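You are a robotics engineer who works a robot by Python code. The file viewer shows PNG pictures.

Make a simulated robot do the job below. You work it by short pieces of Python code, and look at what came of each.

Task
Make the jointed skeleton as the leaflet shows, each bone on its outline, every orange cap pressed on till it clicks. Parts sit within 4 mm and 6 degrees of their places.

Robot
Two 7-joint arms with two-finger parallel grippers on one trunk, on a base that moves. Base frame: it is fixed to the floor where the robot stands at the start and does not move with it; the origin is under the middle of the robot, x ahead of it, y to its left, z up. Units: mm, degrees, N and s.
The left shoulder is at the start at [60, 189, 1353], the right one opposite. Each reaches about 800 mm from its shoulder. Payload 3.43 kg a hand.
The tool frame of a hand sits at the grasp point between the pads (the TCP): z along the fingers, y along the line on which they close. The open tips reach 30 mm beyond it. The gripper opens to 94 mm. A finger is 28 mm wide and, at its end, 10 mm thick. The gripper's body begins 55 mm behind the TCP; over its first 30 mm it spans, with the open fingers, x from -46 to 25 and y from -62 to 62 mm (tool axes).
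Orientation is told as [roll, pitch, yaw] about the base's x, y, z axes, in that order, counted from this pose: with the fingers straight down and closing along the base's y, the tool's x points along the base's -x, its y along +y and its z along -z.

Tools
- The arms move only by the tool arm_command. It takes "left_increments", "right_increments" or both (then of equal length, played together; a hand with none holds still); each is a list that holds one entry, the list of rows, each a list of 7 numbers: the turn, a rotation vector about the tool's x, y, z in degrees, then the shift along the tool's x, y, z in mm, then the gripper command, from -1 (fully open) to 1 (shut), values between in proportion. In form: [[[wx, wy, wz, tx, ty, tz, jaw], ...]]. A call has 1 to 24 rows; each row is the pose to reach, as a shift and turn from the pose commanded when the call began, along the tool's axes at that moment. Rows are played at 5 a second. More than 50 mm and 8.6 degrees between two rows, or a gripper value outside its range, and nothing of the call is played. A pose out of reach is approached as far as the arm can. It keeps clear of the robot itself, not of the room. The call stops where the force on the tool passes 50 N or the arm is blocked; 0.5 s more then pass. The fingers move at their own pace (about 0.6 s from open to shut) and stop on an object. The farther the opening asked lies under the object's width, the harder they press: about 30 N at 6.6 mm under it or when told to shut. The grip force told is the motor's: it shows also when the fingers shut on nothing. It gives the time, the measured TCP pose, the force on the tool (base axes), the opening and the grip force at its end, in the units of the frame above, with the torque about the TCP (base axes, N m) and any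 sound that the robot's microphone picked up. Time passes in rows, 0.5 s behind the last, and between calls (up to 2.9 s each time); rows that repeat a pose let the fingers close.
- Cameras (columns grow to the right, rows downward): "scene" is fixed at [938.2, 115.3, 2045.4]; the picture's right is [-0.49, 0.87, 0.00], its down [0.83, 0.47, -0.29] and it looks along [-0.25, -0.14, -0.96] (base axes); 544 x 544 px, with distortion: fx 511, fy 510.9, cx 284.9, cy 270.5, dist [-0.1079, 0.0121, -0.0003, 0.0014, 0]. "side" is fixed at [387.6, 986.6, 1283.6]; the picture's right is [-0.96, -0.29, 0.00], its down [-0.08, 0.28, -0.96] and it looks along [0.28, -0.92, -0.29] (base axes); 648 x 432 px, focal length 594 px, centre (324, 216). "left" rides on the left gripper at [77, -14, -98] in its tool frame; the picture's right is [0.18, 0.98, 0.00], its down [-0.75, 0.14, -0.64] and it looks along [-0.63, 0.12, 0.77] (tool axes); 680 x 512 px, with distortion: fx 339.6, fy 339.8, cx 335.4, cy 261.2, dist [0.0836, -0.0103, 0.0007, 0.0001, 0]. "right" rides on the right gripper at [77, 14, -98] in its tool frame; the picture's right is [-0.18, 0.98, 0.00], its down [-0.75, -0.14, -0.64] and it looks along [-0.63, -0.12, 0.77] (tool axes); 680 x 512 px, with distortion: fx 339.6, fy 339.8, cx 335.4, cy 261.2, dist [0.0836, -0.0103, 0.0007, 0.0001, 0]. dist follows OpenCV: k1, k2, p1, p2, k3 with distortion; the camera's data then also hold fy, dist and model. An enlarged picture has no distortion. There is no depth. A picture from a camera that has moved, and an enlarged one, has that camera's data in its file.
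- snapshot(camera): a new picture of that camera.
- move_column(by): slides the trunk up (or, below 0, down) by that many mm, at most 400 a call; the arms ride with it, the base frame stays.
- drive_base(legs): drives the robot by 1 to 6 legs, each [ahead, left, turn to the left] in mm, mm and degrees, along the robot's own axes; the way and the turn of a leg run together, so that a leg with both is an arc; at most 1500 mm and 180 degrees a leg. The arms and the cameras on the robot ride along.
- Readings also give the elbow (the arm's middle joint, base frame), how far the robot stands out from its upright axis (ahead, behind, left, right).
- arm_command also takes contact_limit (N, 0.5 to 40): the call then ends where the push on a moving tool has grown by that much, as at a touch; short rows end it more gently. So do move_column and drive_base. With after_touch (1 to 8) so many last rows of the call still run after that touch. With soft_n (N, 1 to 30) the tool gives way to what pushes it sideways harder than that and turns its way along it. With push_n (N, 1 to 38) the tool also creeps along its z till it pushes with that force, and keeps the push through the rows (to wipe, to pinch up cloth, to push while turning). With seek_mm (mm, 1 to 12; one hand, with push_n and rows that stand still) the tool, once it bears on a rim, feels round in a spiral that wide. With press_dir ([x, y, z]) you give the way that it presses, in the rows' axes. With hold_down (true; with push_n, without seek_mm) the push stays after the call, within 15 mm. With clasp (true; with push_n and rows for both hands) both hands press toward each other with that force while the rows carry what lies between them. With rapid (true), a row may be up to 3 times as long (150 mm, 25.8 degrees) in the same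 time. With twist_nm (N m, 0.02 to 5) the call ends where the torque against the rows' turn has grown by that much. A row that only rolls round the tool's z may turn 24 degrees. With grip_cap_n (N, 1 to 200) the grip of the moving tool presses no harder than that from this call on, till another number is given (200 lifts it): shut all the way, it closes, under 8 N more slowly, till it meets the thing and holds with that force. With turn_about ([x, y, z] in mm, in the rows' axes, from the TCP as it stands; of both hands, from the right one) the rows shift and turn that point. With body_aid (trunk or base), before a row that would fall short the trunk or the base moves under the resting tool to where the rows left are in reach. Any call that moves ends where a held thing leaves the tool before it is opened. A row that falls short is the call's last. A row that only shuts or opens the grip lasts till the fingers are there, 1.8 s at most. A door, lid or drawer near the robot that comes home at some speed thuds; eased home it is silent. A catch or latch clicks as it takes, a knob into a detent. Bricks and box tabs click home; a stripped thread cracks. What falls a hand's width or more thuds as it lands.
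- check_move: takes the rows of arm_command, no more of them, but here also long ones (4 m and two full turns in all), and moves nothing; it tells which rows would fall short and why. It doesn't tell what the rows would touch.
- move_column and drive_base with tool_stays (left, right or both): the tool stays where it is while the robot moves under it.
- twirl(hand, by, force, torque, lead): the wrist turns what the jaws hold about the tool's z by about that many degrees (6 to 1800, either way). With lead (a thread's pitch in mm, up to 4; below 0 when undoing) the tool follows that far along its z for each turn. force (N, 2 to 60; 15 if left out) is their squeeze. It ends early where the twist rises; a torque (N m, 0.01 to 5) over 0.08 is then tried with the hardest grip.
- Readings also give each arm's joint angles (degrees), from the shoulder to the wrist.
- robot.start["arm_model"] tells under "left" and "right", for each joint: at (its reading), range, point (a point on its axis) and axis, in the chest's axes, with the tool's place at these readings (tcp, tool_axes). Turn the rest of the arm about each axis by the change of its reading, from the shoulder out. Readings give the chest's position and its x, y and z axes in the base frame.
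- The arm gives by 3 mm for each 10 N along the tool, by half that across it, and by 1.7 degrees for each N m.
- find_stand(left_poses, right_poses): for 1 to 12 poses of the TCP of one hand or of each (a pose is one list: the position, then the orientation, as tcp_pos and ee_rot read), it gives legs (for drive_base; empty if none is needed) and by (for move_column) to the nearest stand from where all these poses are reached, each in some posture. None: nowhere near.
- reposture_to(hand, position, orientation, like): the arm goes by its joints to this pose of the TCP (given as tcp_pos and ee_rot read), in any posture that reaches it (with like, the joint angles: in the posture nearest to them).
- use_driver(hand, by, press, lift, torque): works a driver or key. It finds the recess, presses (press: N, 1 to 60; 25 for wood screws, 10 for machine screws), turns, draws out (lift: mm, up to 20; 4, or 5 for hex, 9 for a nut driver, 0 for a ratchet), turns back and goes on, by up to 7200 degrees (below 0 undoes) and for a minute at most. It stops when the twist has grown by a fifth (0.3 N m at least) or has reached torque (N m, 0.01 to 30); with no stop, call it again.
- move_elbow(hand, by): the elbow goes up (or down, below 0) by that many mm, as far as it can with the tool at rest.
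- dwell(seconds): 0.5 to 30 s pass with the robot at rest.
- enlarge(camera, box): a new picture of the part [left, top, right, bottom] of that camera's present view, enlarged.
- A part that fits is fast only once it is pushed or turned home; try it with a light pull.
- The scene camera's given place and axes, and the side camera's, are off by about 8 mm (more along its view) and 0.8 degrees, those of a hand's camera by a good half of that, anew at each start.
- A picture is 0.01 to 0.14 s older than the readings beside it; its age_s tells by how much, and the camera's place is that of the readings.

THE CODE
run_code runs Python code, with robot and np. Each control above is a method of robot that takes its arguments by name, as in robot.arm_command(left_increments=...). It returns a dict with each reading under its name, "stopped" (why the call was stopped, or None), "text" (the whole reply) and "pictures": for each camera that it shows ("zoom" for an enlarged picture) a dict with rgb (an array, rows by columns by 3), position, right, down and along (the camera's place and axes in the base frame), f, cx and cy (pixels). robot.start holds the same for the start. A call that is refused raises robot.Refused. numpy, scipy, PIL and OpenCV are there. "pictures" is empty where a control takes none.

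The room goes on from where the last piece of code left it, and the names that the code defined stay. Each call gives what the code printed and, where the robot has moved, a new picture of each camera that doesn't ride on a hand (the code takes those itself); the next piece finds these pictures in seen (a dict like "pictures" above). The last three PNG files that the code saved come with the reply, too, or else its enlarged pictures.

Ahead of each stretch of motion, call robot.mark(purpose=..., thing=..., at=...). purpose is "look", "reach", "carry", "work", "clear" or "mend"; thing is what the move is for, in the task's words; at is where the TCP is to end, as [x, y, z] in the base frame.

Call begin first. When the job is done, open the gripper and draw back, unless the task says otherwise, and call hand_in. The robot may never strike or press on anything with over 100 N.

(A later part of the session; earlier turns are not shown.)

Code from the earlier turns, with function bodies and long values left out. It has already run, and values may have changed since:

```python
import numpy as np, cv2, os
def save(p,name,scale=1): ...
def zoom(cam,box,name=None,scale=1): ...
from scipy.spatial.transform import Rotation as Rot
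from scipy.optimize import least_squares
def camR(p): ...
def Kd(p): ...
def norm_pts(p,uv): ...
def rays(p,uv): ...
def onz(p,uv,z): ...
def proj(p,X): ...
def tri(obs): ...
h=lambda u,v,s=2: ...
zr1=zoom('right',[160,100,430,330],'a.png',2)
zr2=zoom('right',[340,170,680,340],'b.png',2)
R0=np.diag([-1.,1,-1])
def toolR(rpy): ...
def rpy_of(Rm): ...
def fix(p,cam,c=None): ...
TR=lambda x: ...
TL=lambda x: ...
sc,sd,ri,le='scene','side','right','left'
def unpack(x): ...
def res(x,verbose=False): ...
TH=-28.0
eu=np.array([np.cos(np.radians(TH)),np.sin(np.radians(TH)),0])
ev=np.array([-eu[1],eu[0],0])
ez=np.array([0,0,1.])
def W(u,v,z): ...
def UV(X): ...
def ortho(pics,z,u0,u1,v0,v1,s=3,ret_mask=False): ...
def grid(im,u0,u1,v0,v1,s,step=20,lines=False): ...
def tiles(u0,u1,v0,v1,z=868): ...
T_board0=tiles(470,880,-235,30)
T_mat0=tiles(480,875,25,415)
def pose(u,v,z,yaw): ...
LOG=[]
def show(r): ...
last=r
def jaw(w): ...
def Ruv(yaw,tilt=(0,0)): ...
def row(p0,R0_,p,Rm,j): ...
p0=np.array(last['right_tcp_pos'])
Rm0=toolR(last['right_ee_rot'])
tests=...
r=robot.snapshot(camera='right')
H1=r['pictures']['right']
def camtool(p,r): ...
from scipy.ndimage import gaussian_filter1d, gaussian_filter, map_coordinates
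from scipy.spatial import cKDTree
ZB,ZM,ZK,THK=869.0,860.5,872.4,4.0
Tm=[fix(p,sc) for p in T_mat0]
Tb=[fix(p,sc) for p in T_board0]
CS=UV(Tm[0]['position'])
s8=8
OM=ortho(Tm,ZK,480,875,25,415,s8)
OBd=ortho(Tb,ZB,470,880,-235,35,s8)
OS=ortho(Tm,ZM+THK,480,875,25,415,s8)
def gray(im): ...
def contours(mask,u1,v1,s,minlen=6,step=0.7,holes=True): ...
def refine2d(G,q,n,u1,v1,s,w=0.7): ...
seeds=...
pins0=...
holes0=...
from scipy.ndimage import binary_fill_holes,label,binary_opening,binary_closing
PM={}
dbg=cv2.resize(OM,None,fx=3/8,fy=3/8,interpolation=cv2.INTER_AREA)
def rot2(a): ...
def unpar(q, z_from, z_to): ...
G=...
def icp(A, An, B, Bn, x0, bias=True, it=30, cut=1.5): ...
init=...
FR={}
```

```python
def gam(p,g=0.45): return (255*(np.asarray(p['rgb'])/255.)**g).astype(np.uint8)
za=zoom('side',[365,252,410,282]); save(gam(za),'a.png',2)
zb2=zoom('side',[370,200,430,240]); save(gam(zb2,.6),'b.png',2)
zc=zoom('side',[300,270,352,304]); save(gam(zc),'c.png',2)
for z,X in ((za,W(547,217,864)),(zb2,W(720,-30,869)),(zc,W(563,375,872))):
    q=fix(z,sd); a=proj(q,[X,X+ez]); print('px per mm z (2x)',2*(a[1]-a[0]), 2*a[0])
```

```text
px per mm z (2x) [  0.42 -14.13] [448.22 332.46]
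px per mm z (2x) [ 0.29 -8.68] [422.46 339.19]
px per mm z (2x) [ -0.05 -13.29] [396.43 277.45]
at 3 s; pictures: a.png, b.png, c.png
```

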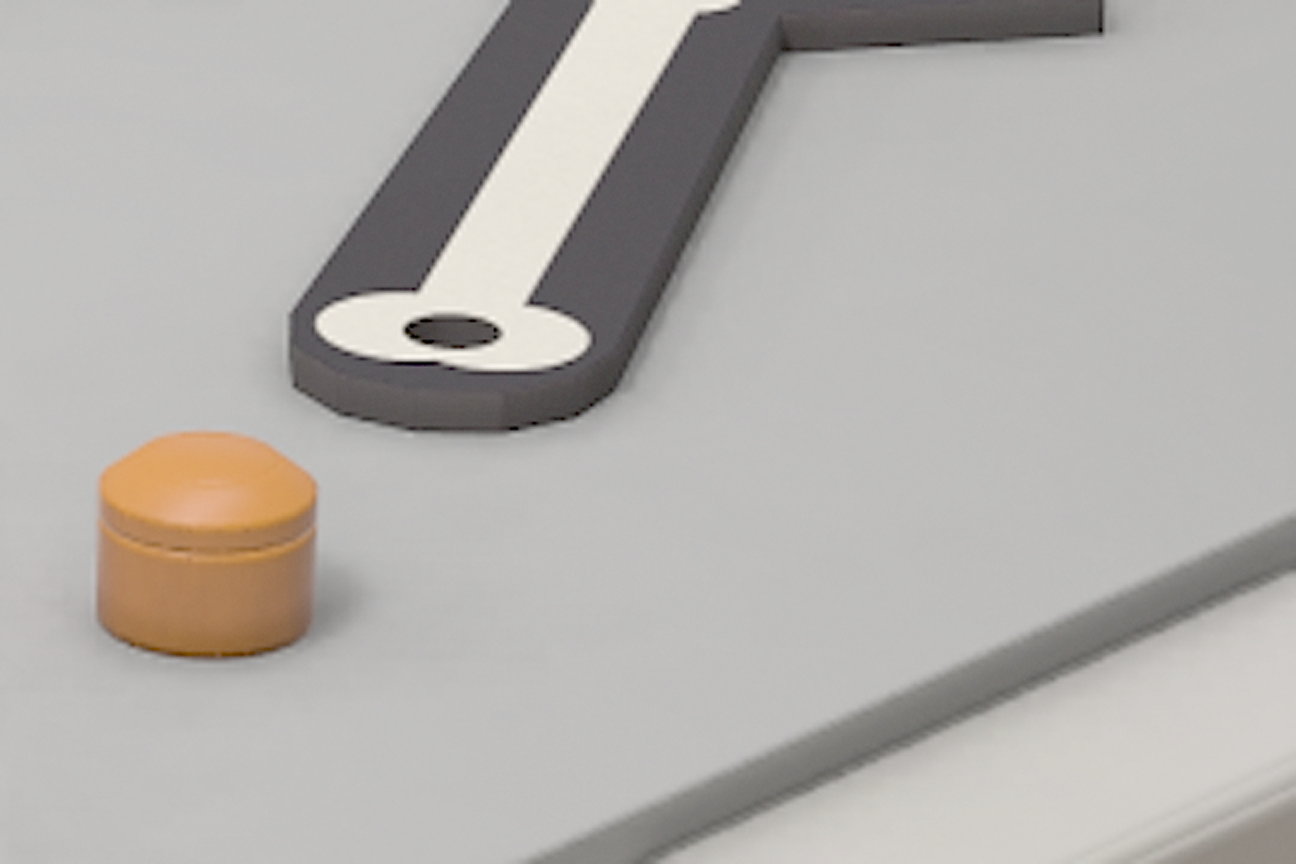

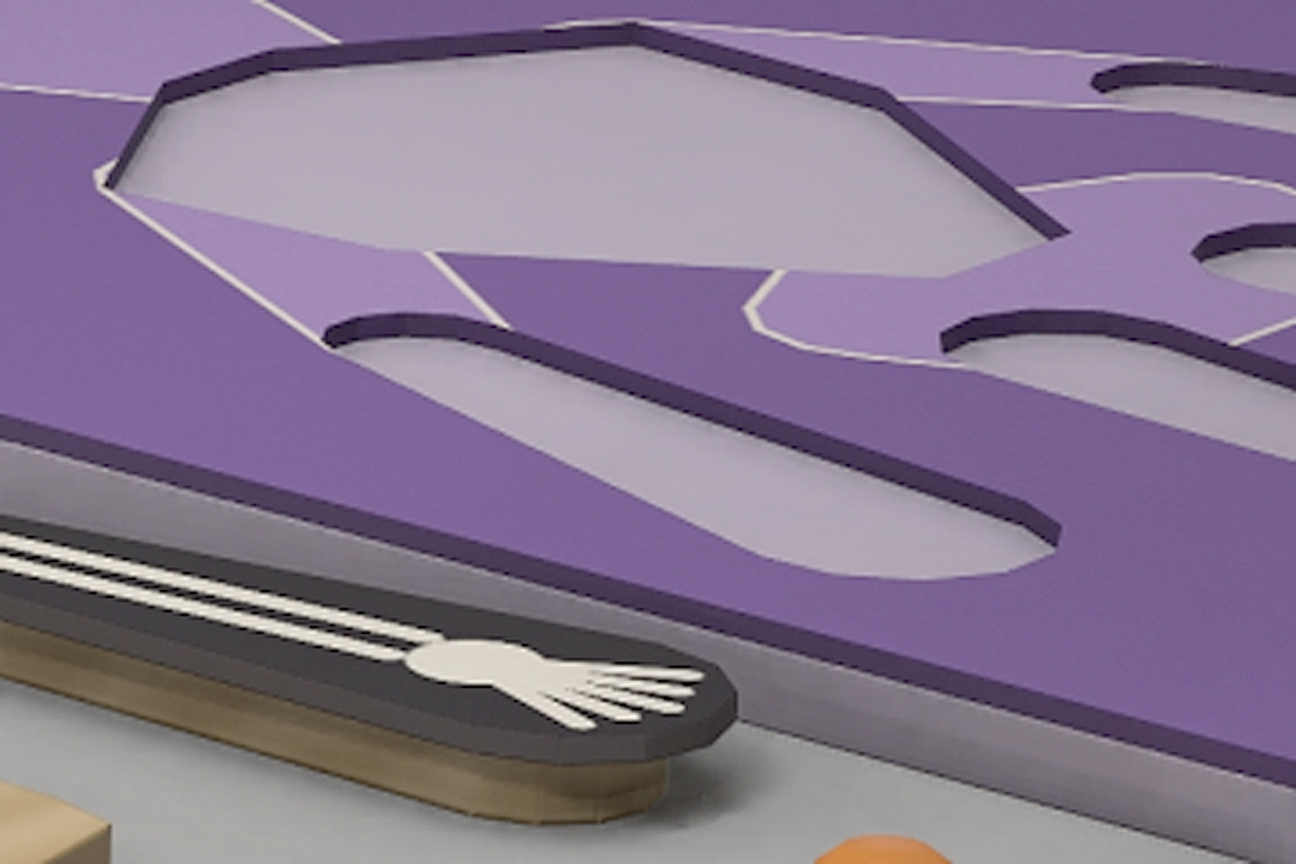

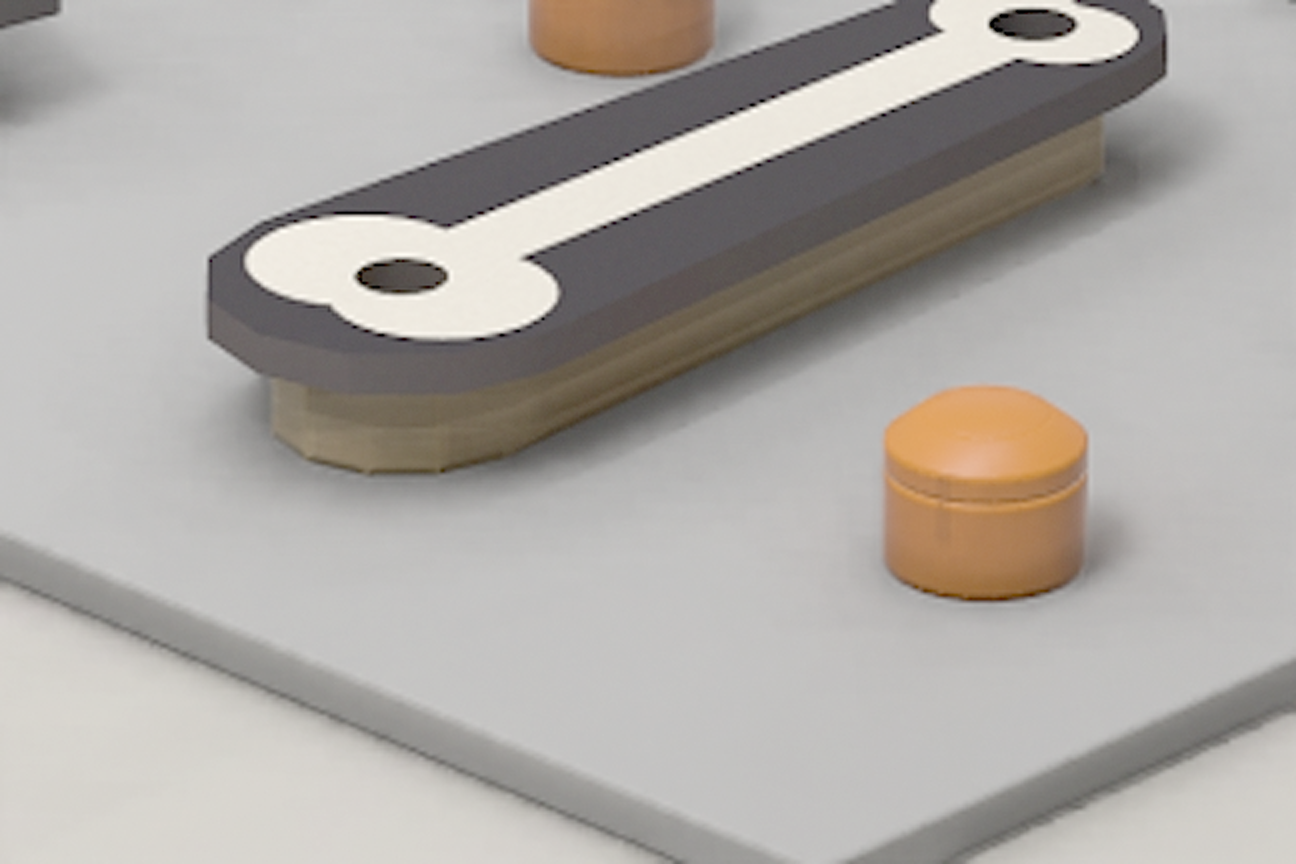

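```python
ZB,ZM,ZK,THK=869.1,861.1,872.2,3.0
OM=ortho(Tm,ZK,480,875,25,415,s8); OBd=ortho(Tb,ZB,470,880,-235,35,s8); OS=ortho(Tm,ZM+THK,480,875,25,415,s8)
for name,(su,sv) in seeds.items():
    O=OS if name=='shinL' else OM; zt=ZM+THK if name=='shinL' else ZK
    G=gaussian_filter(gray(O),1)
    m=binary_fill_holes(binary_closing(G<40,iterations=6)); lab,_=label(m); m=lab==lab[int((875-su)*s8),int((415-sv)*s8)]
    (q,n),=contours(m,875,415,s8,holes=False); n=-n
    q,g=refine2d(G,q,n,875,415,s8,0.5)
    vis=((CS[:2]-q)*n).sum(1)>0; q[vis]=unpar(q[vis],zt,zt-THK)
    inner=cv2.erode(m.astype(np.uint8),np.ones((7,7)))>0
    cs=contours((G>115)&inner,875,415,s8); pq=np.concatenate([c[0] for c in cs]); pn=np.concatenate([c[1] for c in cs])
    pq,pg=refine2d(G,pq,pn,875,415,s8,0.4); keep=pg>60
    for c in pins0.get(name,[]): keep&=np.linalg.norm(pq-c,axis=1)>5.5
    for c in holes0.get(name,[]): keep&=np.linalg.norm(pq-c,axis=1)>4.2
    PM[name]=dict(z=zt,oq=q[g>12],on=n[g>12],pq=pq[keep],pn=pn[keep])
MOD={}
for name in init:
    f=FR[name].copy(); M=PM[name]
    for rep in range(3):
        A=(M['pq']-f[:2])@rot2(f[2]); An=M['pn']@rot2(f[2])
        if name.startswith('shin'): k=A[:,0]>-66; A=A[k];An=An[k]
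        x,rms,fr=icp(A*[1,-1],An*[1,-1],A,An,[0,0,0],bias=False)
        f[:2]+=rot2(f[2])@[0,x[1]/2]; f[2]+=x[2]/2
    # holes: circle fit
    hs=[]
    G=gaussian_filter(np.asarray(OS if name=='shinL' else OM,np.float32)[...,2 if name!='skull' else 0],1)
    for c in holes0.get(name,[]):
        c=np.array(c); an=np.radians(np.arange(0,360,6)); n=np.c_[np.cos(an),np.sin(an)]; sg=-1 if name=='skull' else 1
        for rep in range(3):
            q,g=refine2d(G,c+3.2*n,n*sg,875,415,s8,0.8); ok=g>(10 if name=='skull' else 70)
            s_=least_squares(lambda x:np.linalg.norm(q[ok]-x[:2],axis=1)-x[2],[*c,3.2],loss='soft_l1',f_scale=.1).x; c=s_[:2]
        hs.append(np.r_[(c-f[:2])@rot2(f[2]),s_[2]])
    FR[name]=f
    MOD[name]=dict(oq=(M['oq']-f[:2])@rot2(f[2]),on=M['on']@rot2(f[2]),pq=(M['pq']-f[:2])@rot2(f[2]),pn=M['pn']@rot2(f[2]),holes=np.array(hs))
    o=MOD[name]['oq']; print(name,f,o.min(0),o.max(0),np.array(hs).tolist() and np.array(hs).round(2).tolist())
# board: pockets
A_=np.asarray(OBd,np.float32); Gg=gaussian_filter(A_[...,1],1)
lil=gaussian_filter(A_[...,1]/(A_[...,2]+1),1.5)
m=binary_opening(lil>0.74,iterations=8); lab,_=label(m)
PK={}
for name,(su,sv) in {'rib':(760,-102),'thighL':(630,-73),'thighR':(630,-131),'foreL':(670,-17),'foreR':(670,-186)}.items():
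    mm=lab==lab[int((880-su)*8),int((35-sv)*8)]
    (q,n),=contours(mm,880,35,8,holes=False)
    q,g=refine2d(gaussian_filter(lil,.5)*200,q,n,880,35,8,0.8); q2,g2=refine2d(Gg,q,n,880,35,8,0.4)
    vis=((CS[:2]-q2)*n).sum(1)>0; q2[vis]=unpar(q2[vis],ZB,ZB-THK)
    ok=g2>20; PK[name]=dict(q=q2[ok],n=n[ok])
TG={}
for pk,part,x0 in (('rib','rib',(776,-102,0)),('thighL','thighA',(667,-78,-6.5)),('thighR','thighB',(667,-126,6.5)),('foreL','foreA',(721,-30,-14)),('foreR','foreB',(721,-174,14)),('thighL','thighB',(667,-78,-6.5)),('thighR','thighA',(667,-126,6.5)),('foreL','foreB',(721,-30,-14)),('foreR','foreA',(721,-174,14))):
    x,rms,fr=icp(MOD[part]['oq'],MOD[part]['on'],PK[pk]['q'],-PK[pk]['n'],x0); TG[(part,pk)]=x[:3]; print(pk,part,x,round(rms,2),round(fr,2))
dbg=cv2.resize(OBd,None,fx=.5,fy=.5,interpolation=cv2.INTER_AREA)
for k in PK:
    for a in PK[k]['q']: cv2.circle(dbg,(int((35-a[1])*4),int((880-a[0])*4)),0,(0,255,0))
save(dbg[200:1300],'a.png')
```

```text
rib [812.5  344.03   0.06] [-81.28 -49.14] [32.44 49.19] []
skull [776.72 241.83   3.4 ] [-11.87 -27.09] [62.21 27.07] [[0.1, 0.38, 3.02]]
pelvis [825.19 147.44  -4.99] [-49.05 -44.03] [11.06 44.09] [[0.1, 0.03, 3.26], [-37.99, 24.08, 3.26], [-38.01, -24.07, 3.25]]
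thighB [829.5   66.05   0.09] [-90.99 -14.05] [13.88 14.04] []
thighA [713.7  184.43  -2.94] [-90.56 -13.99] [14.24 14.09] []
foreA [721.5  247.8    0.02] [-96.85 -17.01] [10.38 17.01] []
foreB [709.03  69.22   5.02] [-96.87 -17.  ] [10.27 17.02] []
uarmA [701.2  306.72   0.08] [-74.56 -14.01] [14.14 14.04] [[0.19, 0.02, 3.29], [-64.64, 0.04, 3.28]]
uarmB [562.89 375.    90.03] [-74.8 -14. ] [14.05 14.  ] [[0.08, 0.02, 3.28], [-64.85, 0.06, 3.28]]
shinR [712.3  377.03  -0.03] [-91.81 -29.94] [11.16 12.5 ] [[0.26, 0.07, 3.3]]
shinL [546.94 217.02 117.05] [-92.37 -10.94] [10.83 30.02] [[-0.06, 0.04, 3.3]]
rib rib [ 775.69 -101.85    0.13    0.82] 0.32 0.97
thighL thighA [666.9  -77.8   -7.09   0.88] 0.23 0.95
thighR thighB [ 667.32 -126.06    7.11    0.88] 0.19 0.95
foreL foreA [720.08 -29.42 -13.62   0.91] 0.14 0.97
foreR foreB [ 720.1  -174.26   13.75    0.89] 0.1 0.95
thighL thighB [667.29 -77.85  -7.08   0.88] 0.22 0.94
thighR thighA [ 666.92 -126.1     7.11    0.88] 0.21 0.95
foreL foreB [720.11 -29.47 -13.64   0.9 ] 0.14 0.97
foreR foreA [ 720.06 -174.24   13.77    0.9 ] 0.11 0.95
at 3 s; pictures: a.png
```

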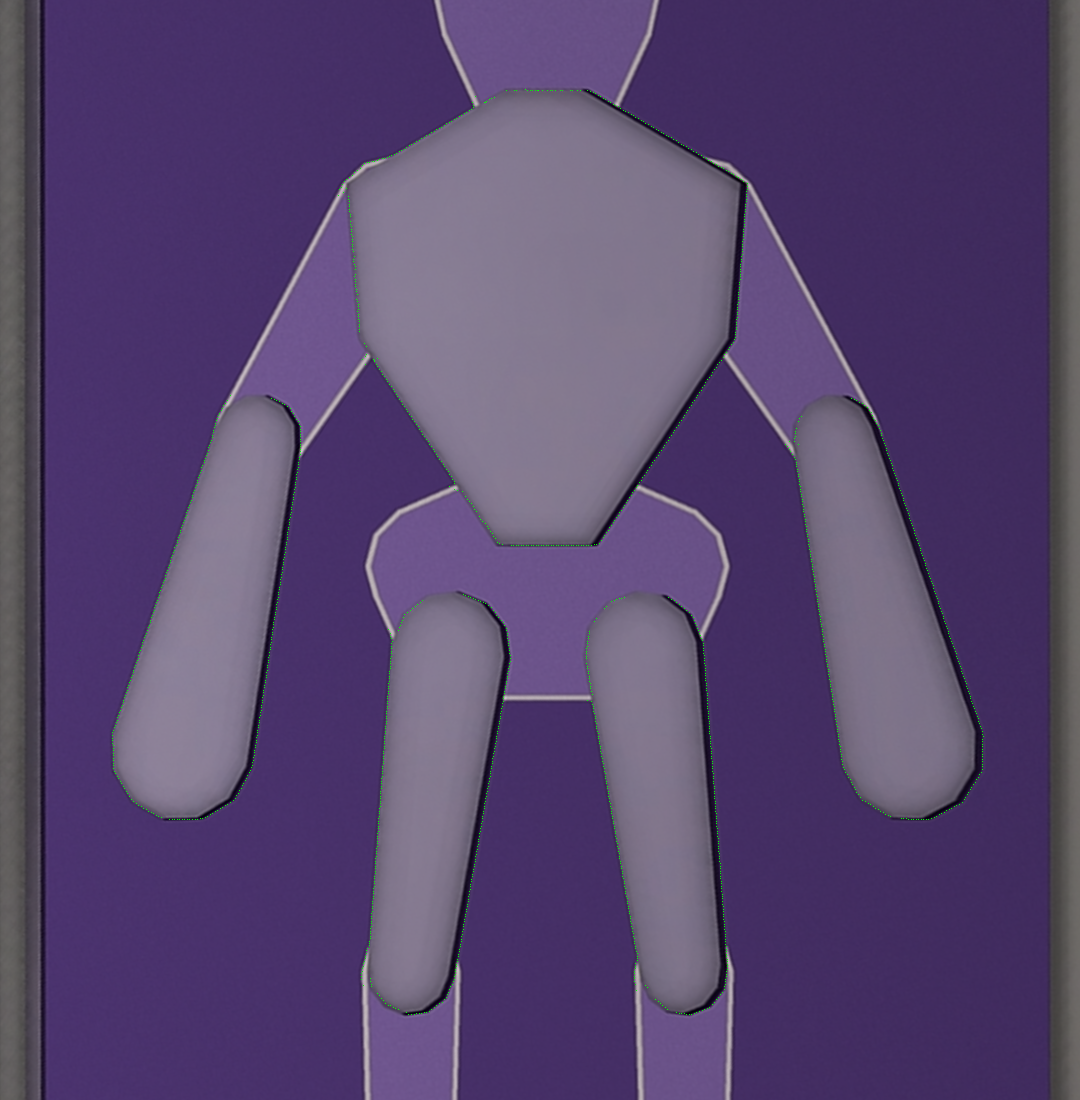

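```python
# white lines on the board
Gg=gaussian_filter(np.asarray(OBd,np.float32)[...,1],1)
pm=cv2.dilate(m.astype(np.uint8),np.ones((25,25)))>0
wl=(Gg>125)&~pm; wl[:, :int((35-20)*8)]=False; wl[:,int((35+223)*8):]=False; wl[:int(14*8)]=False; wl[int((880-485)*8):]=False
cs=contours(wl,880,35,8); lq=np.concatenate([c[0] for c in cs]); ln=np.concatenate([c[1] for c in cs]); lq,lg=refine2d(Gg,lq,ln,880,35,8,0.3); lq=lq[lg>60]; ln=ln[lg>60]
def c3(q,z): return np.c_[q,np.full(len(q),z)]
BOARD=dict(Q=np.r_[c3(lq,ZB),*[c3(PK[k]['q'],ZB) for k in PK]],N=np.r_[c3(ln,0),*[c3(PK[k]['n'],0) for k in PK]],D=np.r_[np.zeros(len(lq)),np.full(sum(len(PK[k]['q']) for k in PK),THK)])
def partmodel(name,outline=True):
    M=MOD[name]
    if not outline: return dict(Q=c3(M['pq'],0),N=c3(M['pn'],0),D=np.zeros(len(M['pq'])))
    return dict(Q=np.r_[c3(M['pq'],0),c3(M['oq'],0)],N=np.r_[c3(M['pn'],0),c3(M['on'],0)],D=np.r_[np.zeros(len(M['pq'])),np.full(len(M['oq']),THK)])
def T4(Rm,t): T=np.eye(4); T[:3,:3]=Rm; T[:3,3]=t; return T
def Tp(f,z): return T4(Rot.from_euler('z',f[2],degrees=True).as_matrix(),[f[0],f[1],z])
def ap(T,X): return np.asarray(X)@T[:3,:3].T+T[:3,3]
def xf(M,T): return dict(Q=ap(T,M['Q']),N=M['N']@T[:3,:3].T,D=M['D'])
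def cat(Ms): return {k:np.concatenate([M[k] for M in Ms]) for k in 'QND'}
inv=np.linalg.inv
E=np.array([eu,ev,ez])
def Tcam(p): return T4(E@camR(p).T,E@np.array(p['position'],float))   # camera->uvz
def Ttool(r): return T4(E@toolR(r['right_ee_rot']),E@np.array(r['right_tcp_pos']))
def setcam(p,T): q=dict(p); q['position']=T[:3,3].copy(); q['right'],q['down'],q['along']=T[:3,:3].T.copy(); return q
CAMT=inv(Ttool(robot.start))@Tcam(fix(robot.start['pictures']['right'],ri))     # camera in tool
CFIX=inv(Tcam(robot.start['pictures']['right']))@Tcam(fix(robot.start['pictures']['right'],ri))
def desc(T): return np.r_[T[:3,3],Rot.from_matrix(T[:3,:3]).as_euler('xyz',degrees=True)]
def tdesc(T): return np.r_[T[:3,3],Rot.from_matrix(T[:3,:3]@R0.T).as_euler('xyz',degrees=True)]
def hitbox(o,X,lo,hi):
    d=X-o; d=np.where(np.abs(d)<1e-9,1e-9,d); t1=(np.array(lo)-o)/d; t2=(np.array(hi)-o)/d
    a=np.minimum(t1,t2).max(1); b=np.maximum(t1,t2).min(1); return (a<b)&(a<1)&(b>0)
def grip_occl(Ttl,w,o,X,mg=1.5):
    Ti=inv(Ttl); o=ap(Ti,o); X=ap(Ti,X); hit=hitbox(o,X,[-48,-64,-85],[25,64,-52])
    for s in(1,-1):
        for (x,y0,y1,z0,z1) in ((14+mg,-mg,11+mg,0,30+mg),(15+mg,-1-mg,19+mg,-56,8),(18,-3,24,-58,-40)):
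            ys=sorted([s*(w/2+y0),s*(w/2+y1)]); hit|=hitbox(o,X,[-x,ys[0],z0],[x,ys[1],z1])
    return hit
def part_occl(name,T,o,X,mg=1.5):
    Ti=inv(T); o=ap(Ti,o); X=ap(Ti,X); M=MOD[name]; hit=np.zeros(len(X),bool)
    poly=(M['oq']+M['on']*mg).astype(np.float32).reshape(-1,1,2)
    for zz in(0,-THK):
        t=(zz-o[2])/(X[:,2]-o[2]); Y=o+(X-o)*t[:,None]
        near=(np.abs(Y[:,0])<110)&(np.abs(Y[:,1])<60)&(t<1.002)
        for i in np.where(near)[0]: hit[i]|=cv2.pointPolygonTest(poly,(float(Y[i,0]),float(Y[i,1])),False)>0
    return hit
def fit(pics,M,T0,occl=None,wins=(3,3,2,1.5,1,.7,.5,.5),sig=(3,3,3,1,1,1),gmin=8,ctr=None,dbg=None):
    # pics in uvz frame; returns model->world transform. sig: prior on shift(mm) and turn(deg) about ctr
    Gs=[gaussian_filter(np.asarray(p['rgb'],np.float32)[...,1],.5) for p in pics]
    x=np.zeros(7); Q0=ap(T0,M['Q']); N0=M['N']@T0[:3,:3].T; ctr=Q0.mean(0) if ctr is None else np.array(ctr); oks=None
    for it,w in enumerate(wins):
        Rm=Rot.from_rotvec(np.radians(x[3:6])).as_matrix(); Q=(Q0-ctr)@Rm.T+ctr+x[:3]; N=N0@Rm.T; Js=[];es=[];viz=[]
        if it in(0,3): oks=[None]*len(pics)
        for ip,(p,G) in enumerate(zip(pics,Gs)):
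            o=p['position']; X=Q.copy(); X[:,2]-=M['D']*(((o-Q)*N).sum(1)>0)
            if oks[ip] is None:
                uv=proj(p,X); c=(X-o)@p['along']; ok=(c>20)&(np.linalg.norm(X-o,axis=1)<c*1.7)&(uv[:,0]>8)&(uv[:,0]<G.shape[1]-9)&(uv[:,1]>8)&(uv[:,1]<G.shape[0]-9)
                if occl is not None and ok.any(): ok[ok]=~occl(o,X[ok])
                oks[ip]=ok
            ok=oks[ip]
            if not ok.any(): continue
            X=X[ok];n=N[ok]; ts=np.arange(-w-.6,w+.601,.05); uv=proj(p,(X[:,None]+n[:,None]*ts[None,:,None]).reshape(-1,3))
            pr=map_coordinates(G,[uv[:,1],uv[:,0]],order=1,mode='nearest').reshape(len(X),-1)
            g=gaussian_filter1d(pr,4,axis=1,order=1)/.05; g[:,:11]=-99; g[:,-11:]=-99
            k=(g*np.exp(-.5*(ts/(1.2*w+.3))**2*(w>.8))).argmax(1); gm=g[np.arange(len(k)),k]; good=(gm>gmin)&(k>11)&(k<len(ts)-12)
            ii=np.arange(len(k)); a,b,c=g[ii,k-1],g[ii,k],g[ii,np.minimum(k+1,len(ts)-1)]; e=ts[k]+.05*np.clip((a-c)/(2*(a-2*b+c)-1e-9),-.5,.5)
            d=X-o; ne=n.copy(); ne[:,2]-=(d*n).sum(1)/d[:,2]
            J=np.c_[ne,np.radians(1)*np.cross(X-ctr-x[:3],ne),np.ones(len(X))]
            wt=np.clip(gm/60,.3,1)*np.clip(p['f']/np.linalg.norm(d,axis=1)/2.5,0.1,1)
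            Js.append(np.c_[J,wt][good]); es.append(e[good]-x[6]); viz.append((ip,proj(p,X),good))
        J=np.concatenate(Js); e=np.concatenate(es); wt=J[:,7]; J=J[:,:7]; dx=np.zeros(7); Pr=np.diag(1/np.r_[sig,0.1]**2)
        for rep in range(6):
            ww=wt**2/(1+((e-J@dx)/max(.12,w/4))**2)/0.4**2
            Hh=J.T@(J*ww[:,None])+Pr; dx=np.linalg.solve(Hh,J.T@(ww*e)-Pr@x)
        x+=dx
    Rm=Rot.from_rotvec(np.radians(x[3:6])).as_matrix(); T=T4(Rm,ctr+x[:3]-Rm@ctr)@T0
    rr=e-J@dx; info=dict(n=len(e),of=int(sum(o.sum() for o in oks)),mad=round(float(np.median(np.abs(rr))),3),bias=round(x[6],2),sd=np.sqrt(np.diag(inv(Hh)))[:6].round(2))
    if dbg:
        ip,uv,good=viz[0]; im=cv2.resize(np.asarray(pics[ip]['rgb']),None,fx=2,fy=2,interpolation=cv2.INTER_CUBIC)
        for a,gd in zip(uv,good): cv2.circle(im,(int(a[0]*2+1),int(a[1]*2+1)),0,(0,255,0) if gd else (255,0,0))
        save(im,dbg)
    return T,info
POSE={n:Tp(FR[n],PM[n]['z']) for n in FR}; HELD=None; ONBOARD=[]
def world_model():
    return cat([BOARD]+[xf(partmodel(n,outline=False),POSE[n]) for n in POSE if n!=HELD])
def locate(pics,w,held=None,dbg=None,Tc0=None,sig=(2,2,2,.3,.3,.3)):
    Tc=Tcam(pics[0])@CFIX if Tc0 is None else Tc0; Tt=Tc@inv(CAMT); ps=[setcam(p,Tc) for p in pics]
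    def oc(o,X):
        hit=grip_occl(Tt,w,o,X)
        if held is not None: hit|=part_occl(HELD,Tt@held,o,X,2.5)
        return hit
    M=world_model(); keep=np.ones(len(M['Q']),bool)
    for n in ONBOARD:
        cov=part_occl(n,POSE[n],Tc[:3,3],M['Q'],1.5); own=(np.abs(M['Q'][:,2]-POSE[n][2,3])<.02)&(np.arange(len(keep))>=len(BOARD['Q'])); keep&=~cov|own
    M={k:M[k][keep] for k in M}
    T,info=fit(ps,M,np.eye(4),oc,ctr=Tt[:3,3],sig=sig,dbg=dbg)
    Tc2=inv(T)@Tc
    return Tc2,info
Tc,info=locate([H1],94,dbg='a.png'); print(info)
print('located',tdesc(Tc@inv(CAMT)),'\ncam-given',tdesc(Tcam(H1)@CFIX@inv(CAMT)),'\nreading',tdesc(Ttool(last)))
Hs=robot.start['pictures']['right']; Tc,info=locate([zr1,zr2],94); print(info)
print('located',tdesc(Tc@inv(CAMT)),'\ncam-given',tdesc(Tcam(Hs)@CFIX@inv(CAMT)),'\nreading',tdesc(Ttool(robot.start)))
print(desc(CAMT))
```

```text
{'n': 2950, 'of': 3013, 'mad': 0.105, 'bias': np.float64(-0.06), 'sd': array([0.36, 0.4 , 0.37, 0.08, 0.09, 0.03])}
located [ 534.92  268.02 1124.01    0.22   -0.17   72.36] 
cam-given [ 534.95  268.56 1125.12    0.04    0.01   72.11] 
reading [ 533.21  267.54 1124.7     0.1     0.1    72.2 ]
{'n': 3736, 'of': 3889, 'mad': 0.075, 'bias': np.float64(-0.06), 'sd': array([0.11, 0.16, 0.18, 0.03, 0.03, 0.01])}
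located [ 404.96  -90.52 1123.09    0.1    -0.27   28.12] 
cam-given [ 405.2   -88.76 1125.7    -0.      0.1    27.9 ] 
reading [ 405.2   -88.76 1125.7    -0.      0.1    27.9 ]
[ 77.81  15.14 -98.7  -39.61  -0.34 100.41]
at 3 s; pictures: a.png
```

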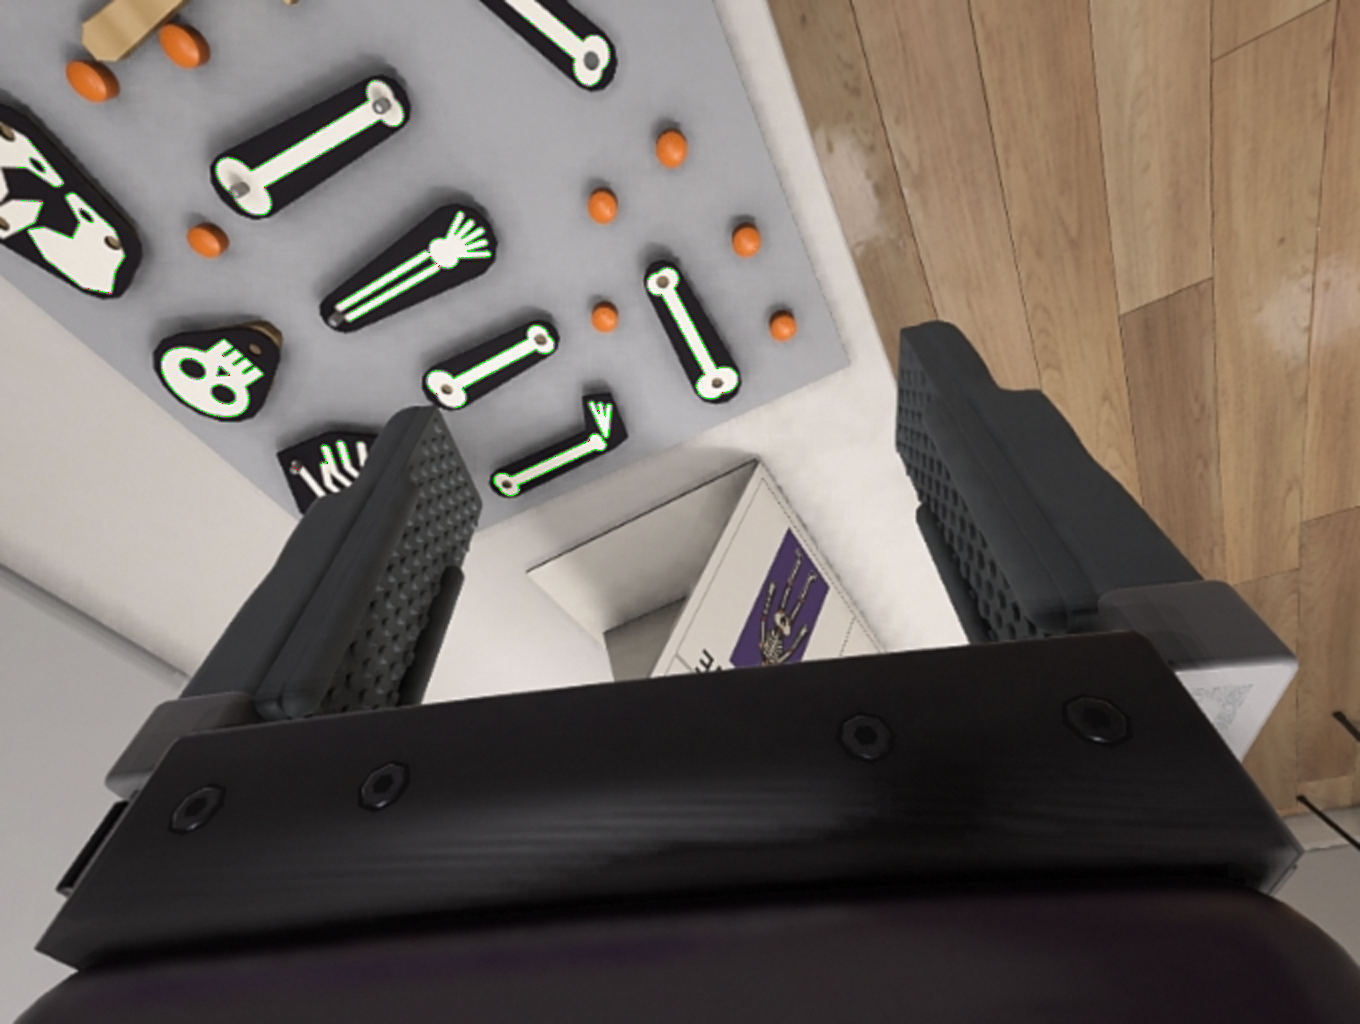

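```python
def Tt_(u,v,z,yaw,rx=0,ry=0): return T4(Rot.from_euler('xyz',[rx,ry,yaw],degrees=True).as_matrix()@R0,[u,v,z])
CUR=Tt_(534.6,268.1,1124.4,72.2,0.05,0.0); WCUR=94.
def plan(T0,Ts,ws,w0,rad=25,vmax=46,wmax=8.2,acc=16,vend=None):
    Ts=[T0]+list(Ts); ws=[w0]+list(ws); Rr=Rot.from_matrix(T0[:3,:3])
    Y=np.array([np.r_[T[:3,3],np.degrees(Rot.from_matrix(T[:3,:3]@T0[:3,:3].T).as_rotvec()),w] for T,w in zip(Ts,ws)])
    pts=[Y[0]]
    for i in range(1,len(Y)):
        if i<len(Y)-1:
            la=np.linalg.norm(Y[i,:3]-Y[i-1,:3])+1e-6; lb=np.linalg.norm(Y[i+1,:3]-Y[i,:3])+1e-6
            a=Y[i]+(Y[i-1]-Y[i])*min(.5,rad/la); b=Y[i]+(Y[i+1]-Y[i])*min(.5,rad/lb)
            pts+=list(np.linspace(pts[-1],a,60)[1:]); t=np.linspace(0,1,40)[1:,None]; pts+=list((1-t)**2*a+2*t*(1-t)*Y[i]+t*t*b)
        else: pts+=list(np.linspace(pts[-1],Y[i],60)[1:])
    pts=np.array(pts); d=np.diff(pts,axis=0)
    ds=np.maximum(np.linalg.norm(d[:,:3],axis=1),np.linalg.norm(d[:,3:6],axis=1)*vmax/wmax)+1e-6; s=np.r_[0,np.cumsum(ds)]
    sg=np.linspace(0,s[-1],400); sm=(sg[1:]+sg[:-1])/2
    v=np.minimum(vmax,np.minimum(np.sqrt(2*acc*sm),np.sqrt(2*(vend or acc)*(s[-1]-sm)))); t=np.r_[0,np.cumsum(np.diff(sg)/v)]
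    n=max(1,int(np.ceil(t[-1]-.15))); 
    if t[-1]/n>1.04: n+=1
    sk=np.interp(np.arange(1,n+1)/n*t[-1],t,sg); out=np.array([np.interp(sk,s,pts[:,k]) for k in range(7)]).T
    return [(T4(Rot.from_rotvec(np.radians(o[3:6])).as_matrix()@T0[:3,:3],o[:3]),o[6]) for o in out]
def play(seq,**kw):
    global CUR,WCUR,last
    for i in range(0,len(seq),24):
        part=seq[i:i+24]; rows=[row(CUR[:3,3],CUR[:3,:3],T[:3,3],T[:3,:3],jaw(w)) for T,w in part]
        r=robot.arm_command(right_increments=[rows],**kw); last=r; show(r)
        CUR=part[-1][0].copy(); WCUR=part[-1][1]
        if r['stopped']: break
    LOG.append((CUR.copy(),Ttool(r))); return r
def go(Ts,ws=None,rad=25,vmax=46,acc=16,vend=None,hold=0,**kw):
    ws=[WCUR]*len(Ts) if ws is None else ws
    seq=plan(CUR,Ts,ws,WCUR,rad,vmax,8.2,acc,vend); seq+=[seq[-1]]*hold; print('rows',len(seq)); return play(seq,**kw)
def mark(purpose,thing,T): robot.mark(purpose=purpose,thing=thing,at=[round(float(a),1) for a in W(*T[:3,3])])
def up(T,dz): T=T.copy(); T[2,3]+=dz; return T
VIEWS=[]
def look(held=None,boxes=([130,60,540,368],),dbg=None,sig=(2,2,2,.3,.3,.3)):
    global PICS,TCAM,TLOC
    p=robot.snapshot(camera='right')['pictures']['right']; PICS=[p]+[zoom('right',b) for b in boxes]
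    TCAM,info=locate(PICS,last['right_gripper_width'],held,dbg,sig=sig); TLOC=TCAM@inv(CAMT)
    print(info); print(' located',tdesc(TLOC),'\n cam-given',tdesc(Tcam(p)@CFIX@inv(CAMT)),'\n commanded',tdesc(CUR))
    VIEWS.append(dict(pics=PICS,Tc=TCAM,cur=CUR.copy(),read=Ttool(last),w=last['right_gripper_width'],held=HELD,pose=dict(POSE)))
    return TLOC
def gpose(name,x,y,ztip,dyaw):
    T=POSE[name]; c=ap(T,[x,y,0]); return Tt_(c[0],c[1],ztip+30,desc(T)[5]+dyaw)
G=gpose('thighA',-40.2,0,ZK+2,90); print(tdesc(G))
mark('reach','thigh bone',G)
go([up(G,70),up(G,20)],rad=60)
look(dbg='a.png'); save(PICS[1],'b.png',1.5)
```

```text
[673.55 186.49 904.2    0.     0.    87.06]
rows 9
t 4.8 stop None | uvz [672.54 186.13 924.  ] rot [ 0.1  0.  87.1] F [-0.4, 0.2, -0.3] M [0.0, 0.01, -0.02] w 94.1 g 0.0
   > right joints allow a turn about the tool's z of: [360.0, -270.0]
{'n': 2600, 'of': 2607, 'mad': 0.062, 'bias': np.float64(-0.04), 'sd': array([0.06, 0.04, 0.04, 0.03, 0.03, 0.02])}
 located [673.71 185.3  921.98   0.16  -0.37  87.21] 
 cam-given [672.4  186.88 925.06   0.05  -0.03  87.01] 
 commanded [673.55 186.49 924.2    0.     0.    87.06]
at 5 s; pictures: scene, side, a.png, b.png
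```

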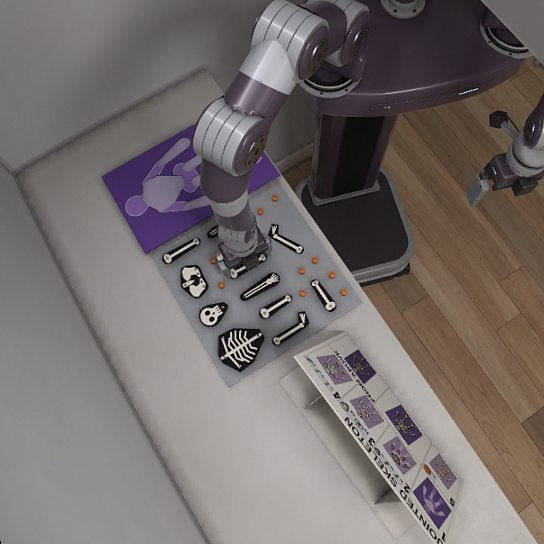

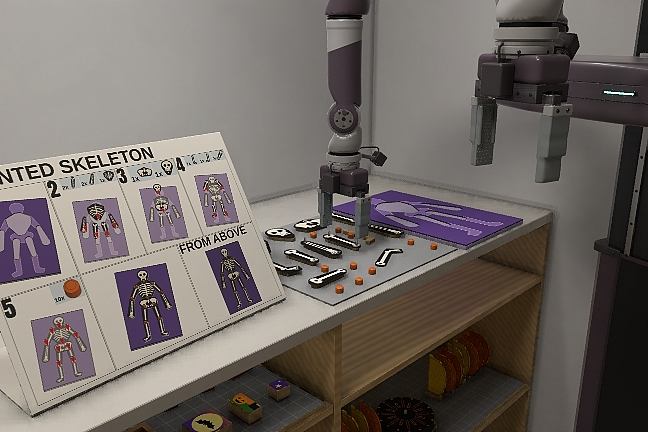

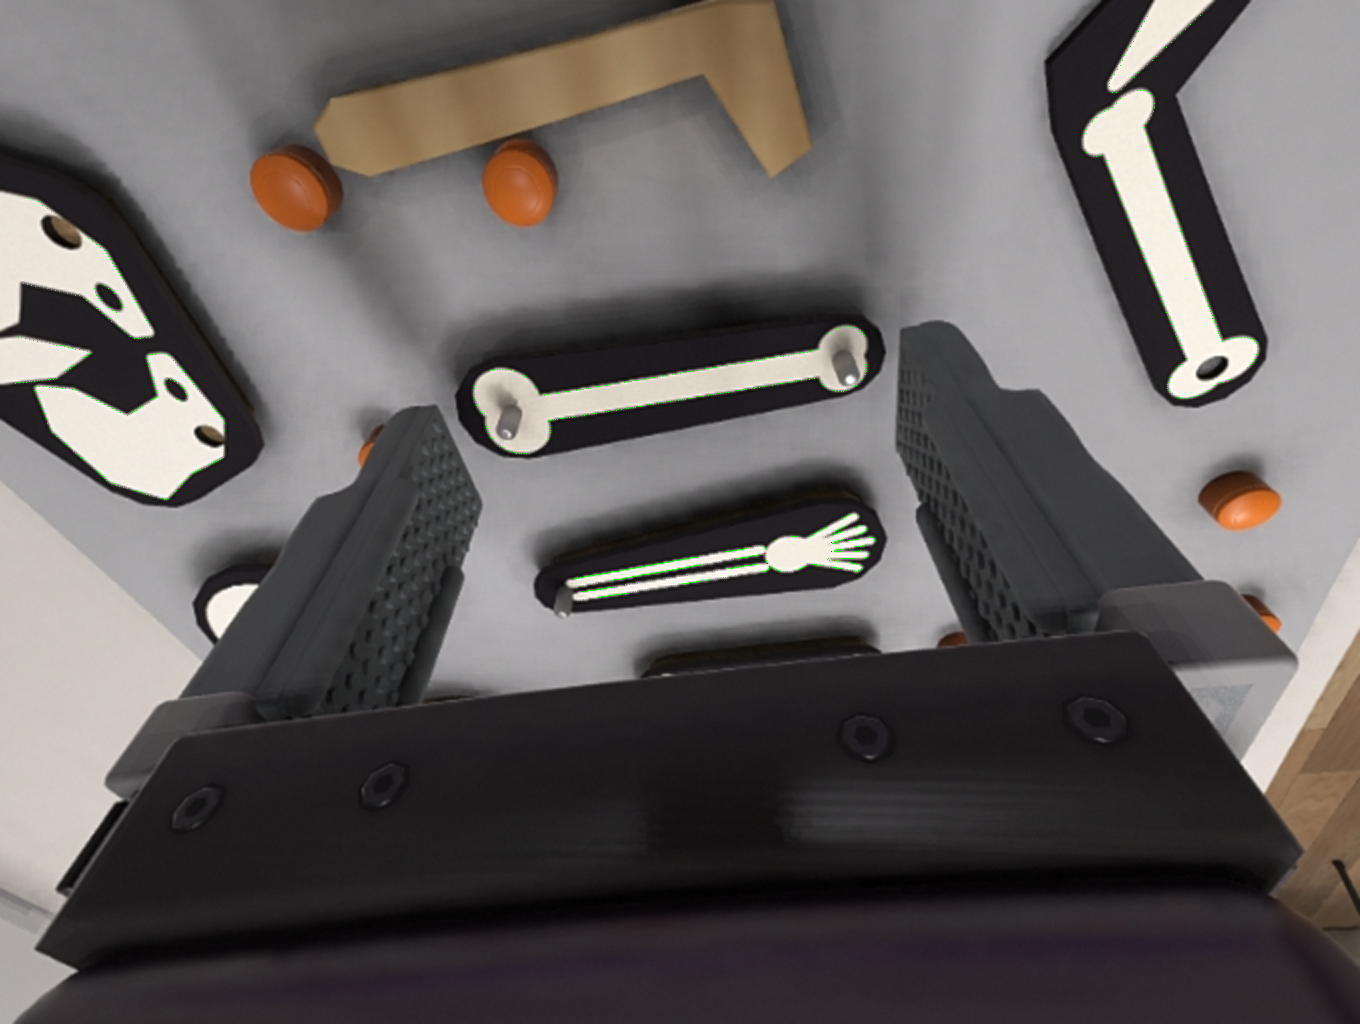

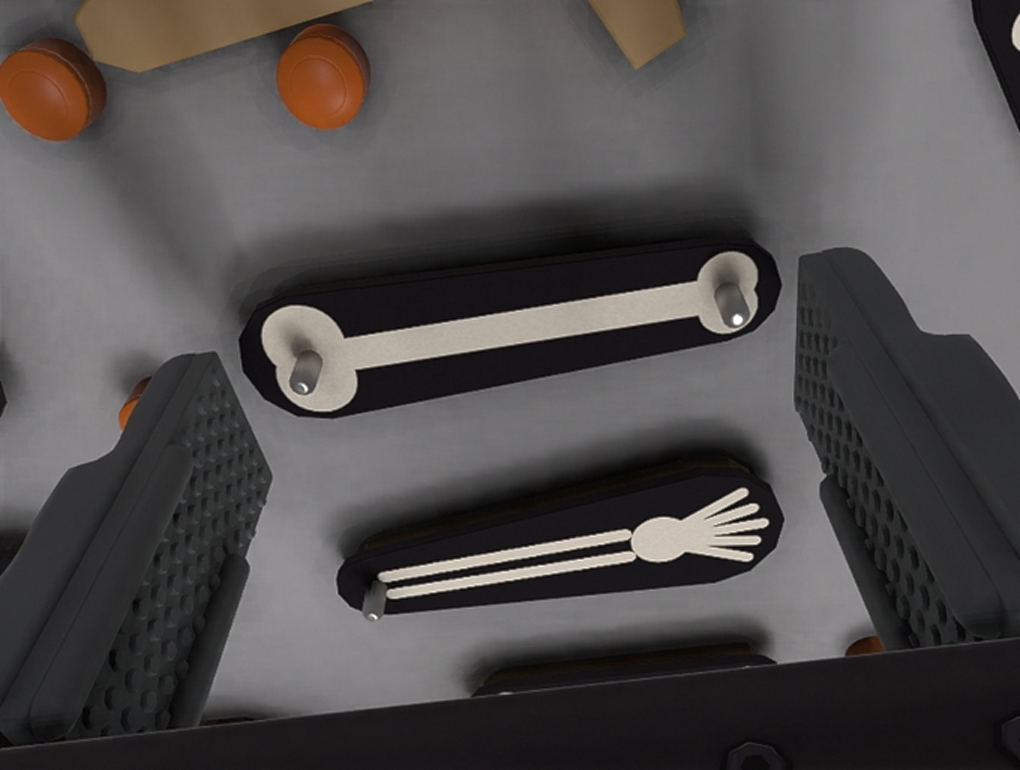

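```python
zS=zoom('side',[300,195,400,262],'a.png',2)
zT=zoom('scene',[205,215,295,305],'b.png',2)
def uvpic(p,cam): return setcam(p,Tcam(fix(p,cam)))
pS=uvpic(zS,sd); pT=uvpic(zT,sc)
Mw=cat([xf(partmodel(n,False),POSE[n]) for n in ('thighA','foreA','pelvis','foreB','skull')])
T,info=fit([pS],Mw,np.eye(4),lambda o,X:grip_occl(TLOC,94,o,X,4),ctr=[673,186,872],sig=(2,2,.01,.01,.01,.1),gmin=15); print(info,ap(T,[673,186,872]))
pS2=setcam(pS,inv(T)@Tcam(fix(zS,sd)))
im=cv2.resize(np.asarray(zS['rgb']),None,fx=2,fy=2,interpolation=cv2.INTER_CUBIC)
for sx in(1,-1):
    for y in(48.4,57,-48.4,-57):
        a=proj(pS2,ap(TLOC,[14*sx,y,29.8]))[0]*2+.5; print(sx,y,a); cv2.circle(im,(int(a[0]),int(a[1])),2,(0,255,0),-1)
save(gam({'rgb':im},.7),'a.png')
print(2*(proj(pS2,[673,186,893])-proj(pS2,[673,186,892])))
im=cv2.resize(np.asarray(zT['rgb']),None,fx=2,fy=2,interpolation=cv2.INTER_CUBIC)
for sx in(1,-1):
    for y in(48.4,-48.4):
        a=proj(pT,ap(TLOC,[14*sx,y,29.8]))[0]*2+.5; print(sx,y,a); cv2.circle(im,(int(a[0]),int(a[1])),2,(0,255,0),-1)
save(im,'b.png')
```

```text
{'n': 1664, 'of': 1722, 'mad': 0.11, 'bias': np.float64(0.01), 'sd': array([0.04, 0.03, 0.01, 0.  , 0.01, 0.02])} [672.73 185.96 872.  ]
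1 48.4 [837.49 518.44]
1 57 [877.59 531.25]
1 -48.4 [412.43 382.71]
1 -57 [376.86 371.35]
-1 48.4 [713.08 556.84]
-1 57 [753.16 570.04]
-1 -48.4 [288.55 417.05]
-1 -57 [253.06 405.36]
[[ 0.06 -5.92]]
1 48.4 [692.84 397.68]
1 -48.4 [258.8  631.73]
-1 48.4 [761.82 514.53]
-1 -48.4 [325.84 751.23]
at 5 s; pictures: a.png, b.png
```

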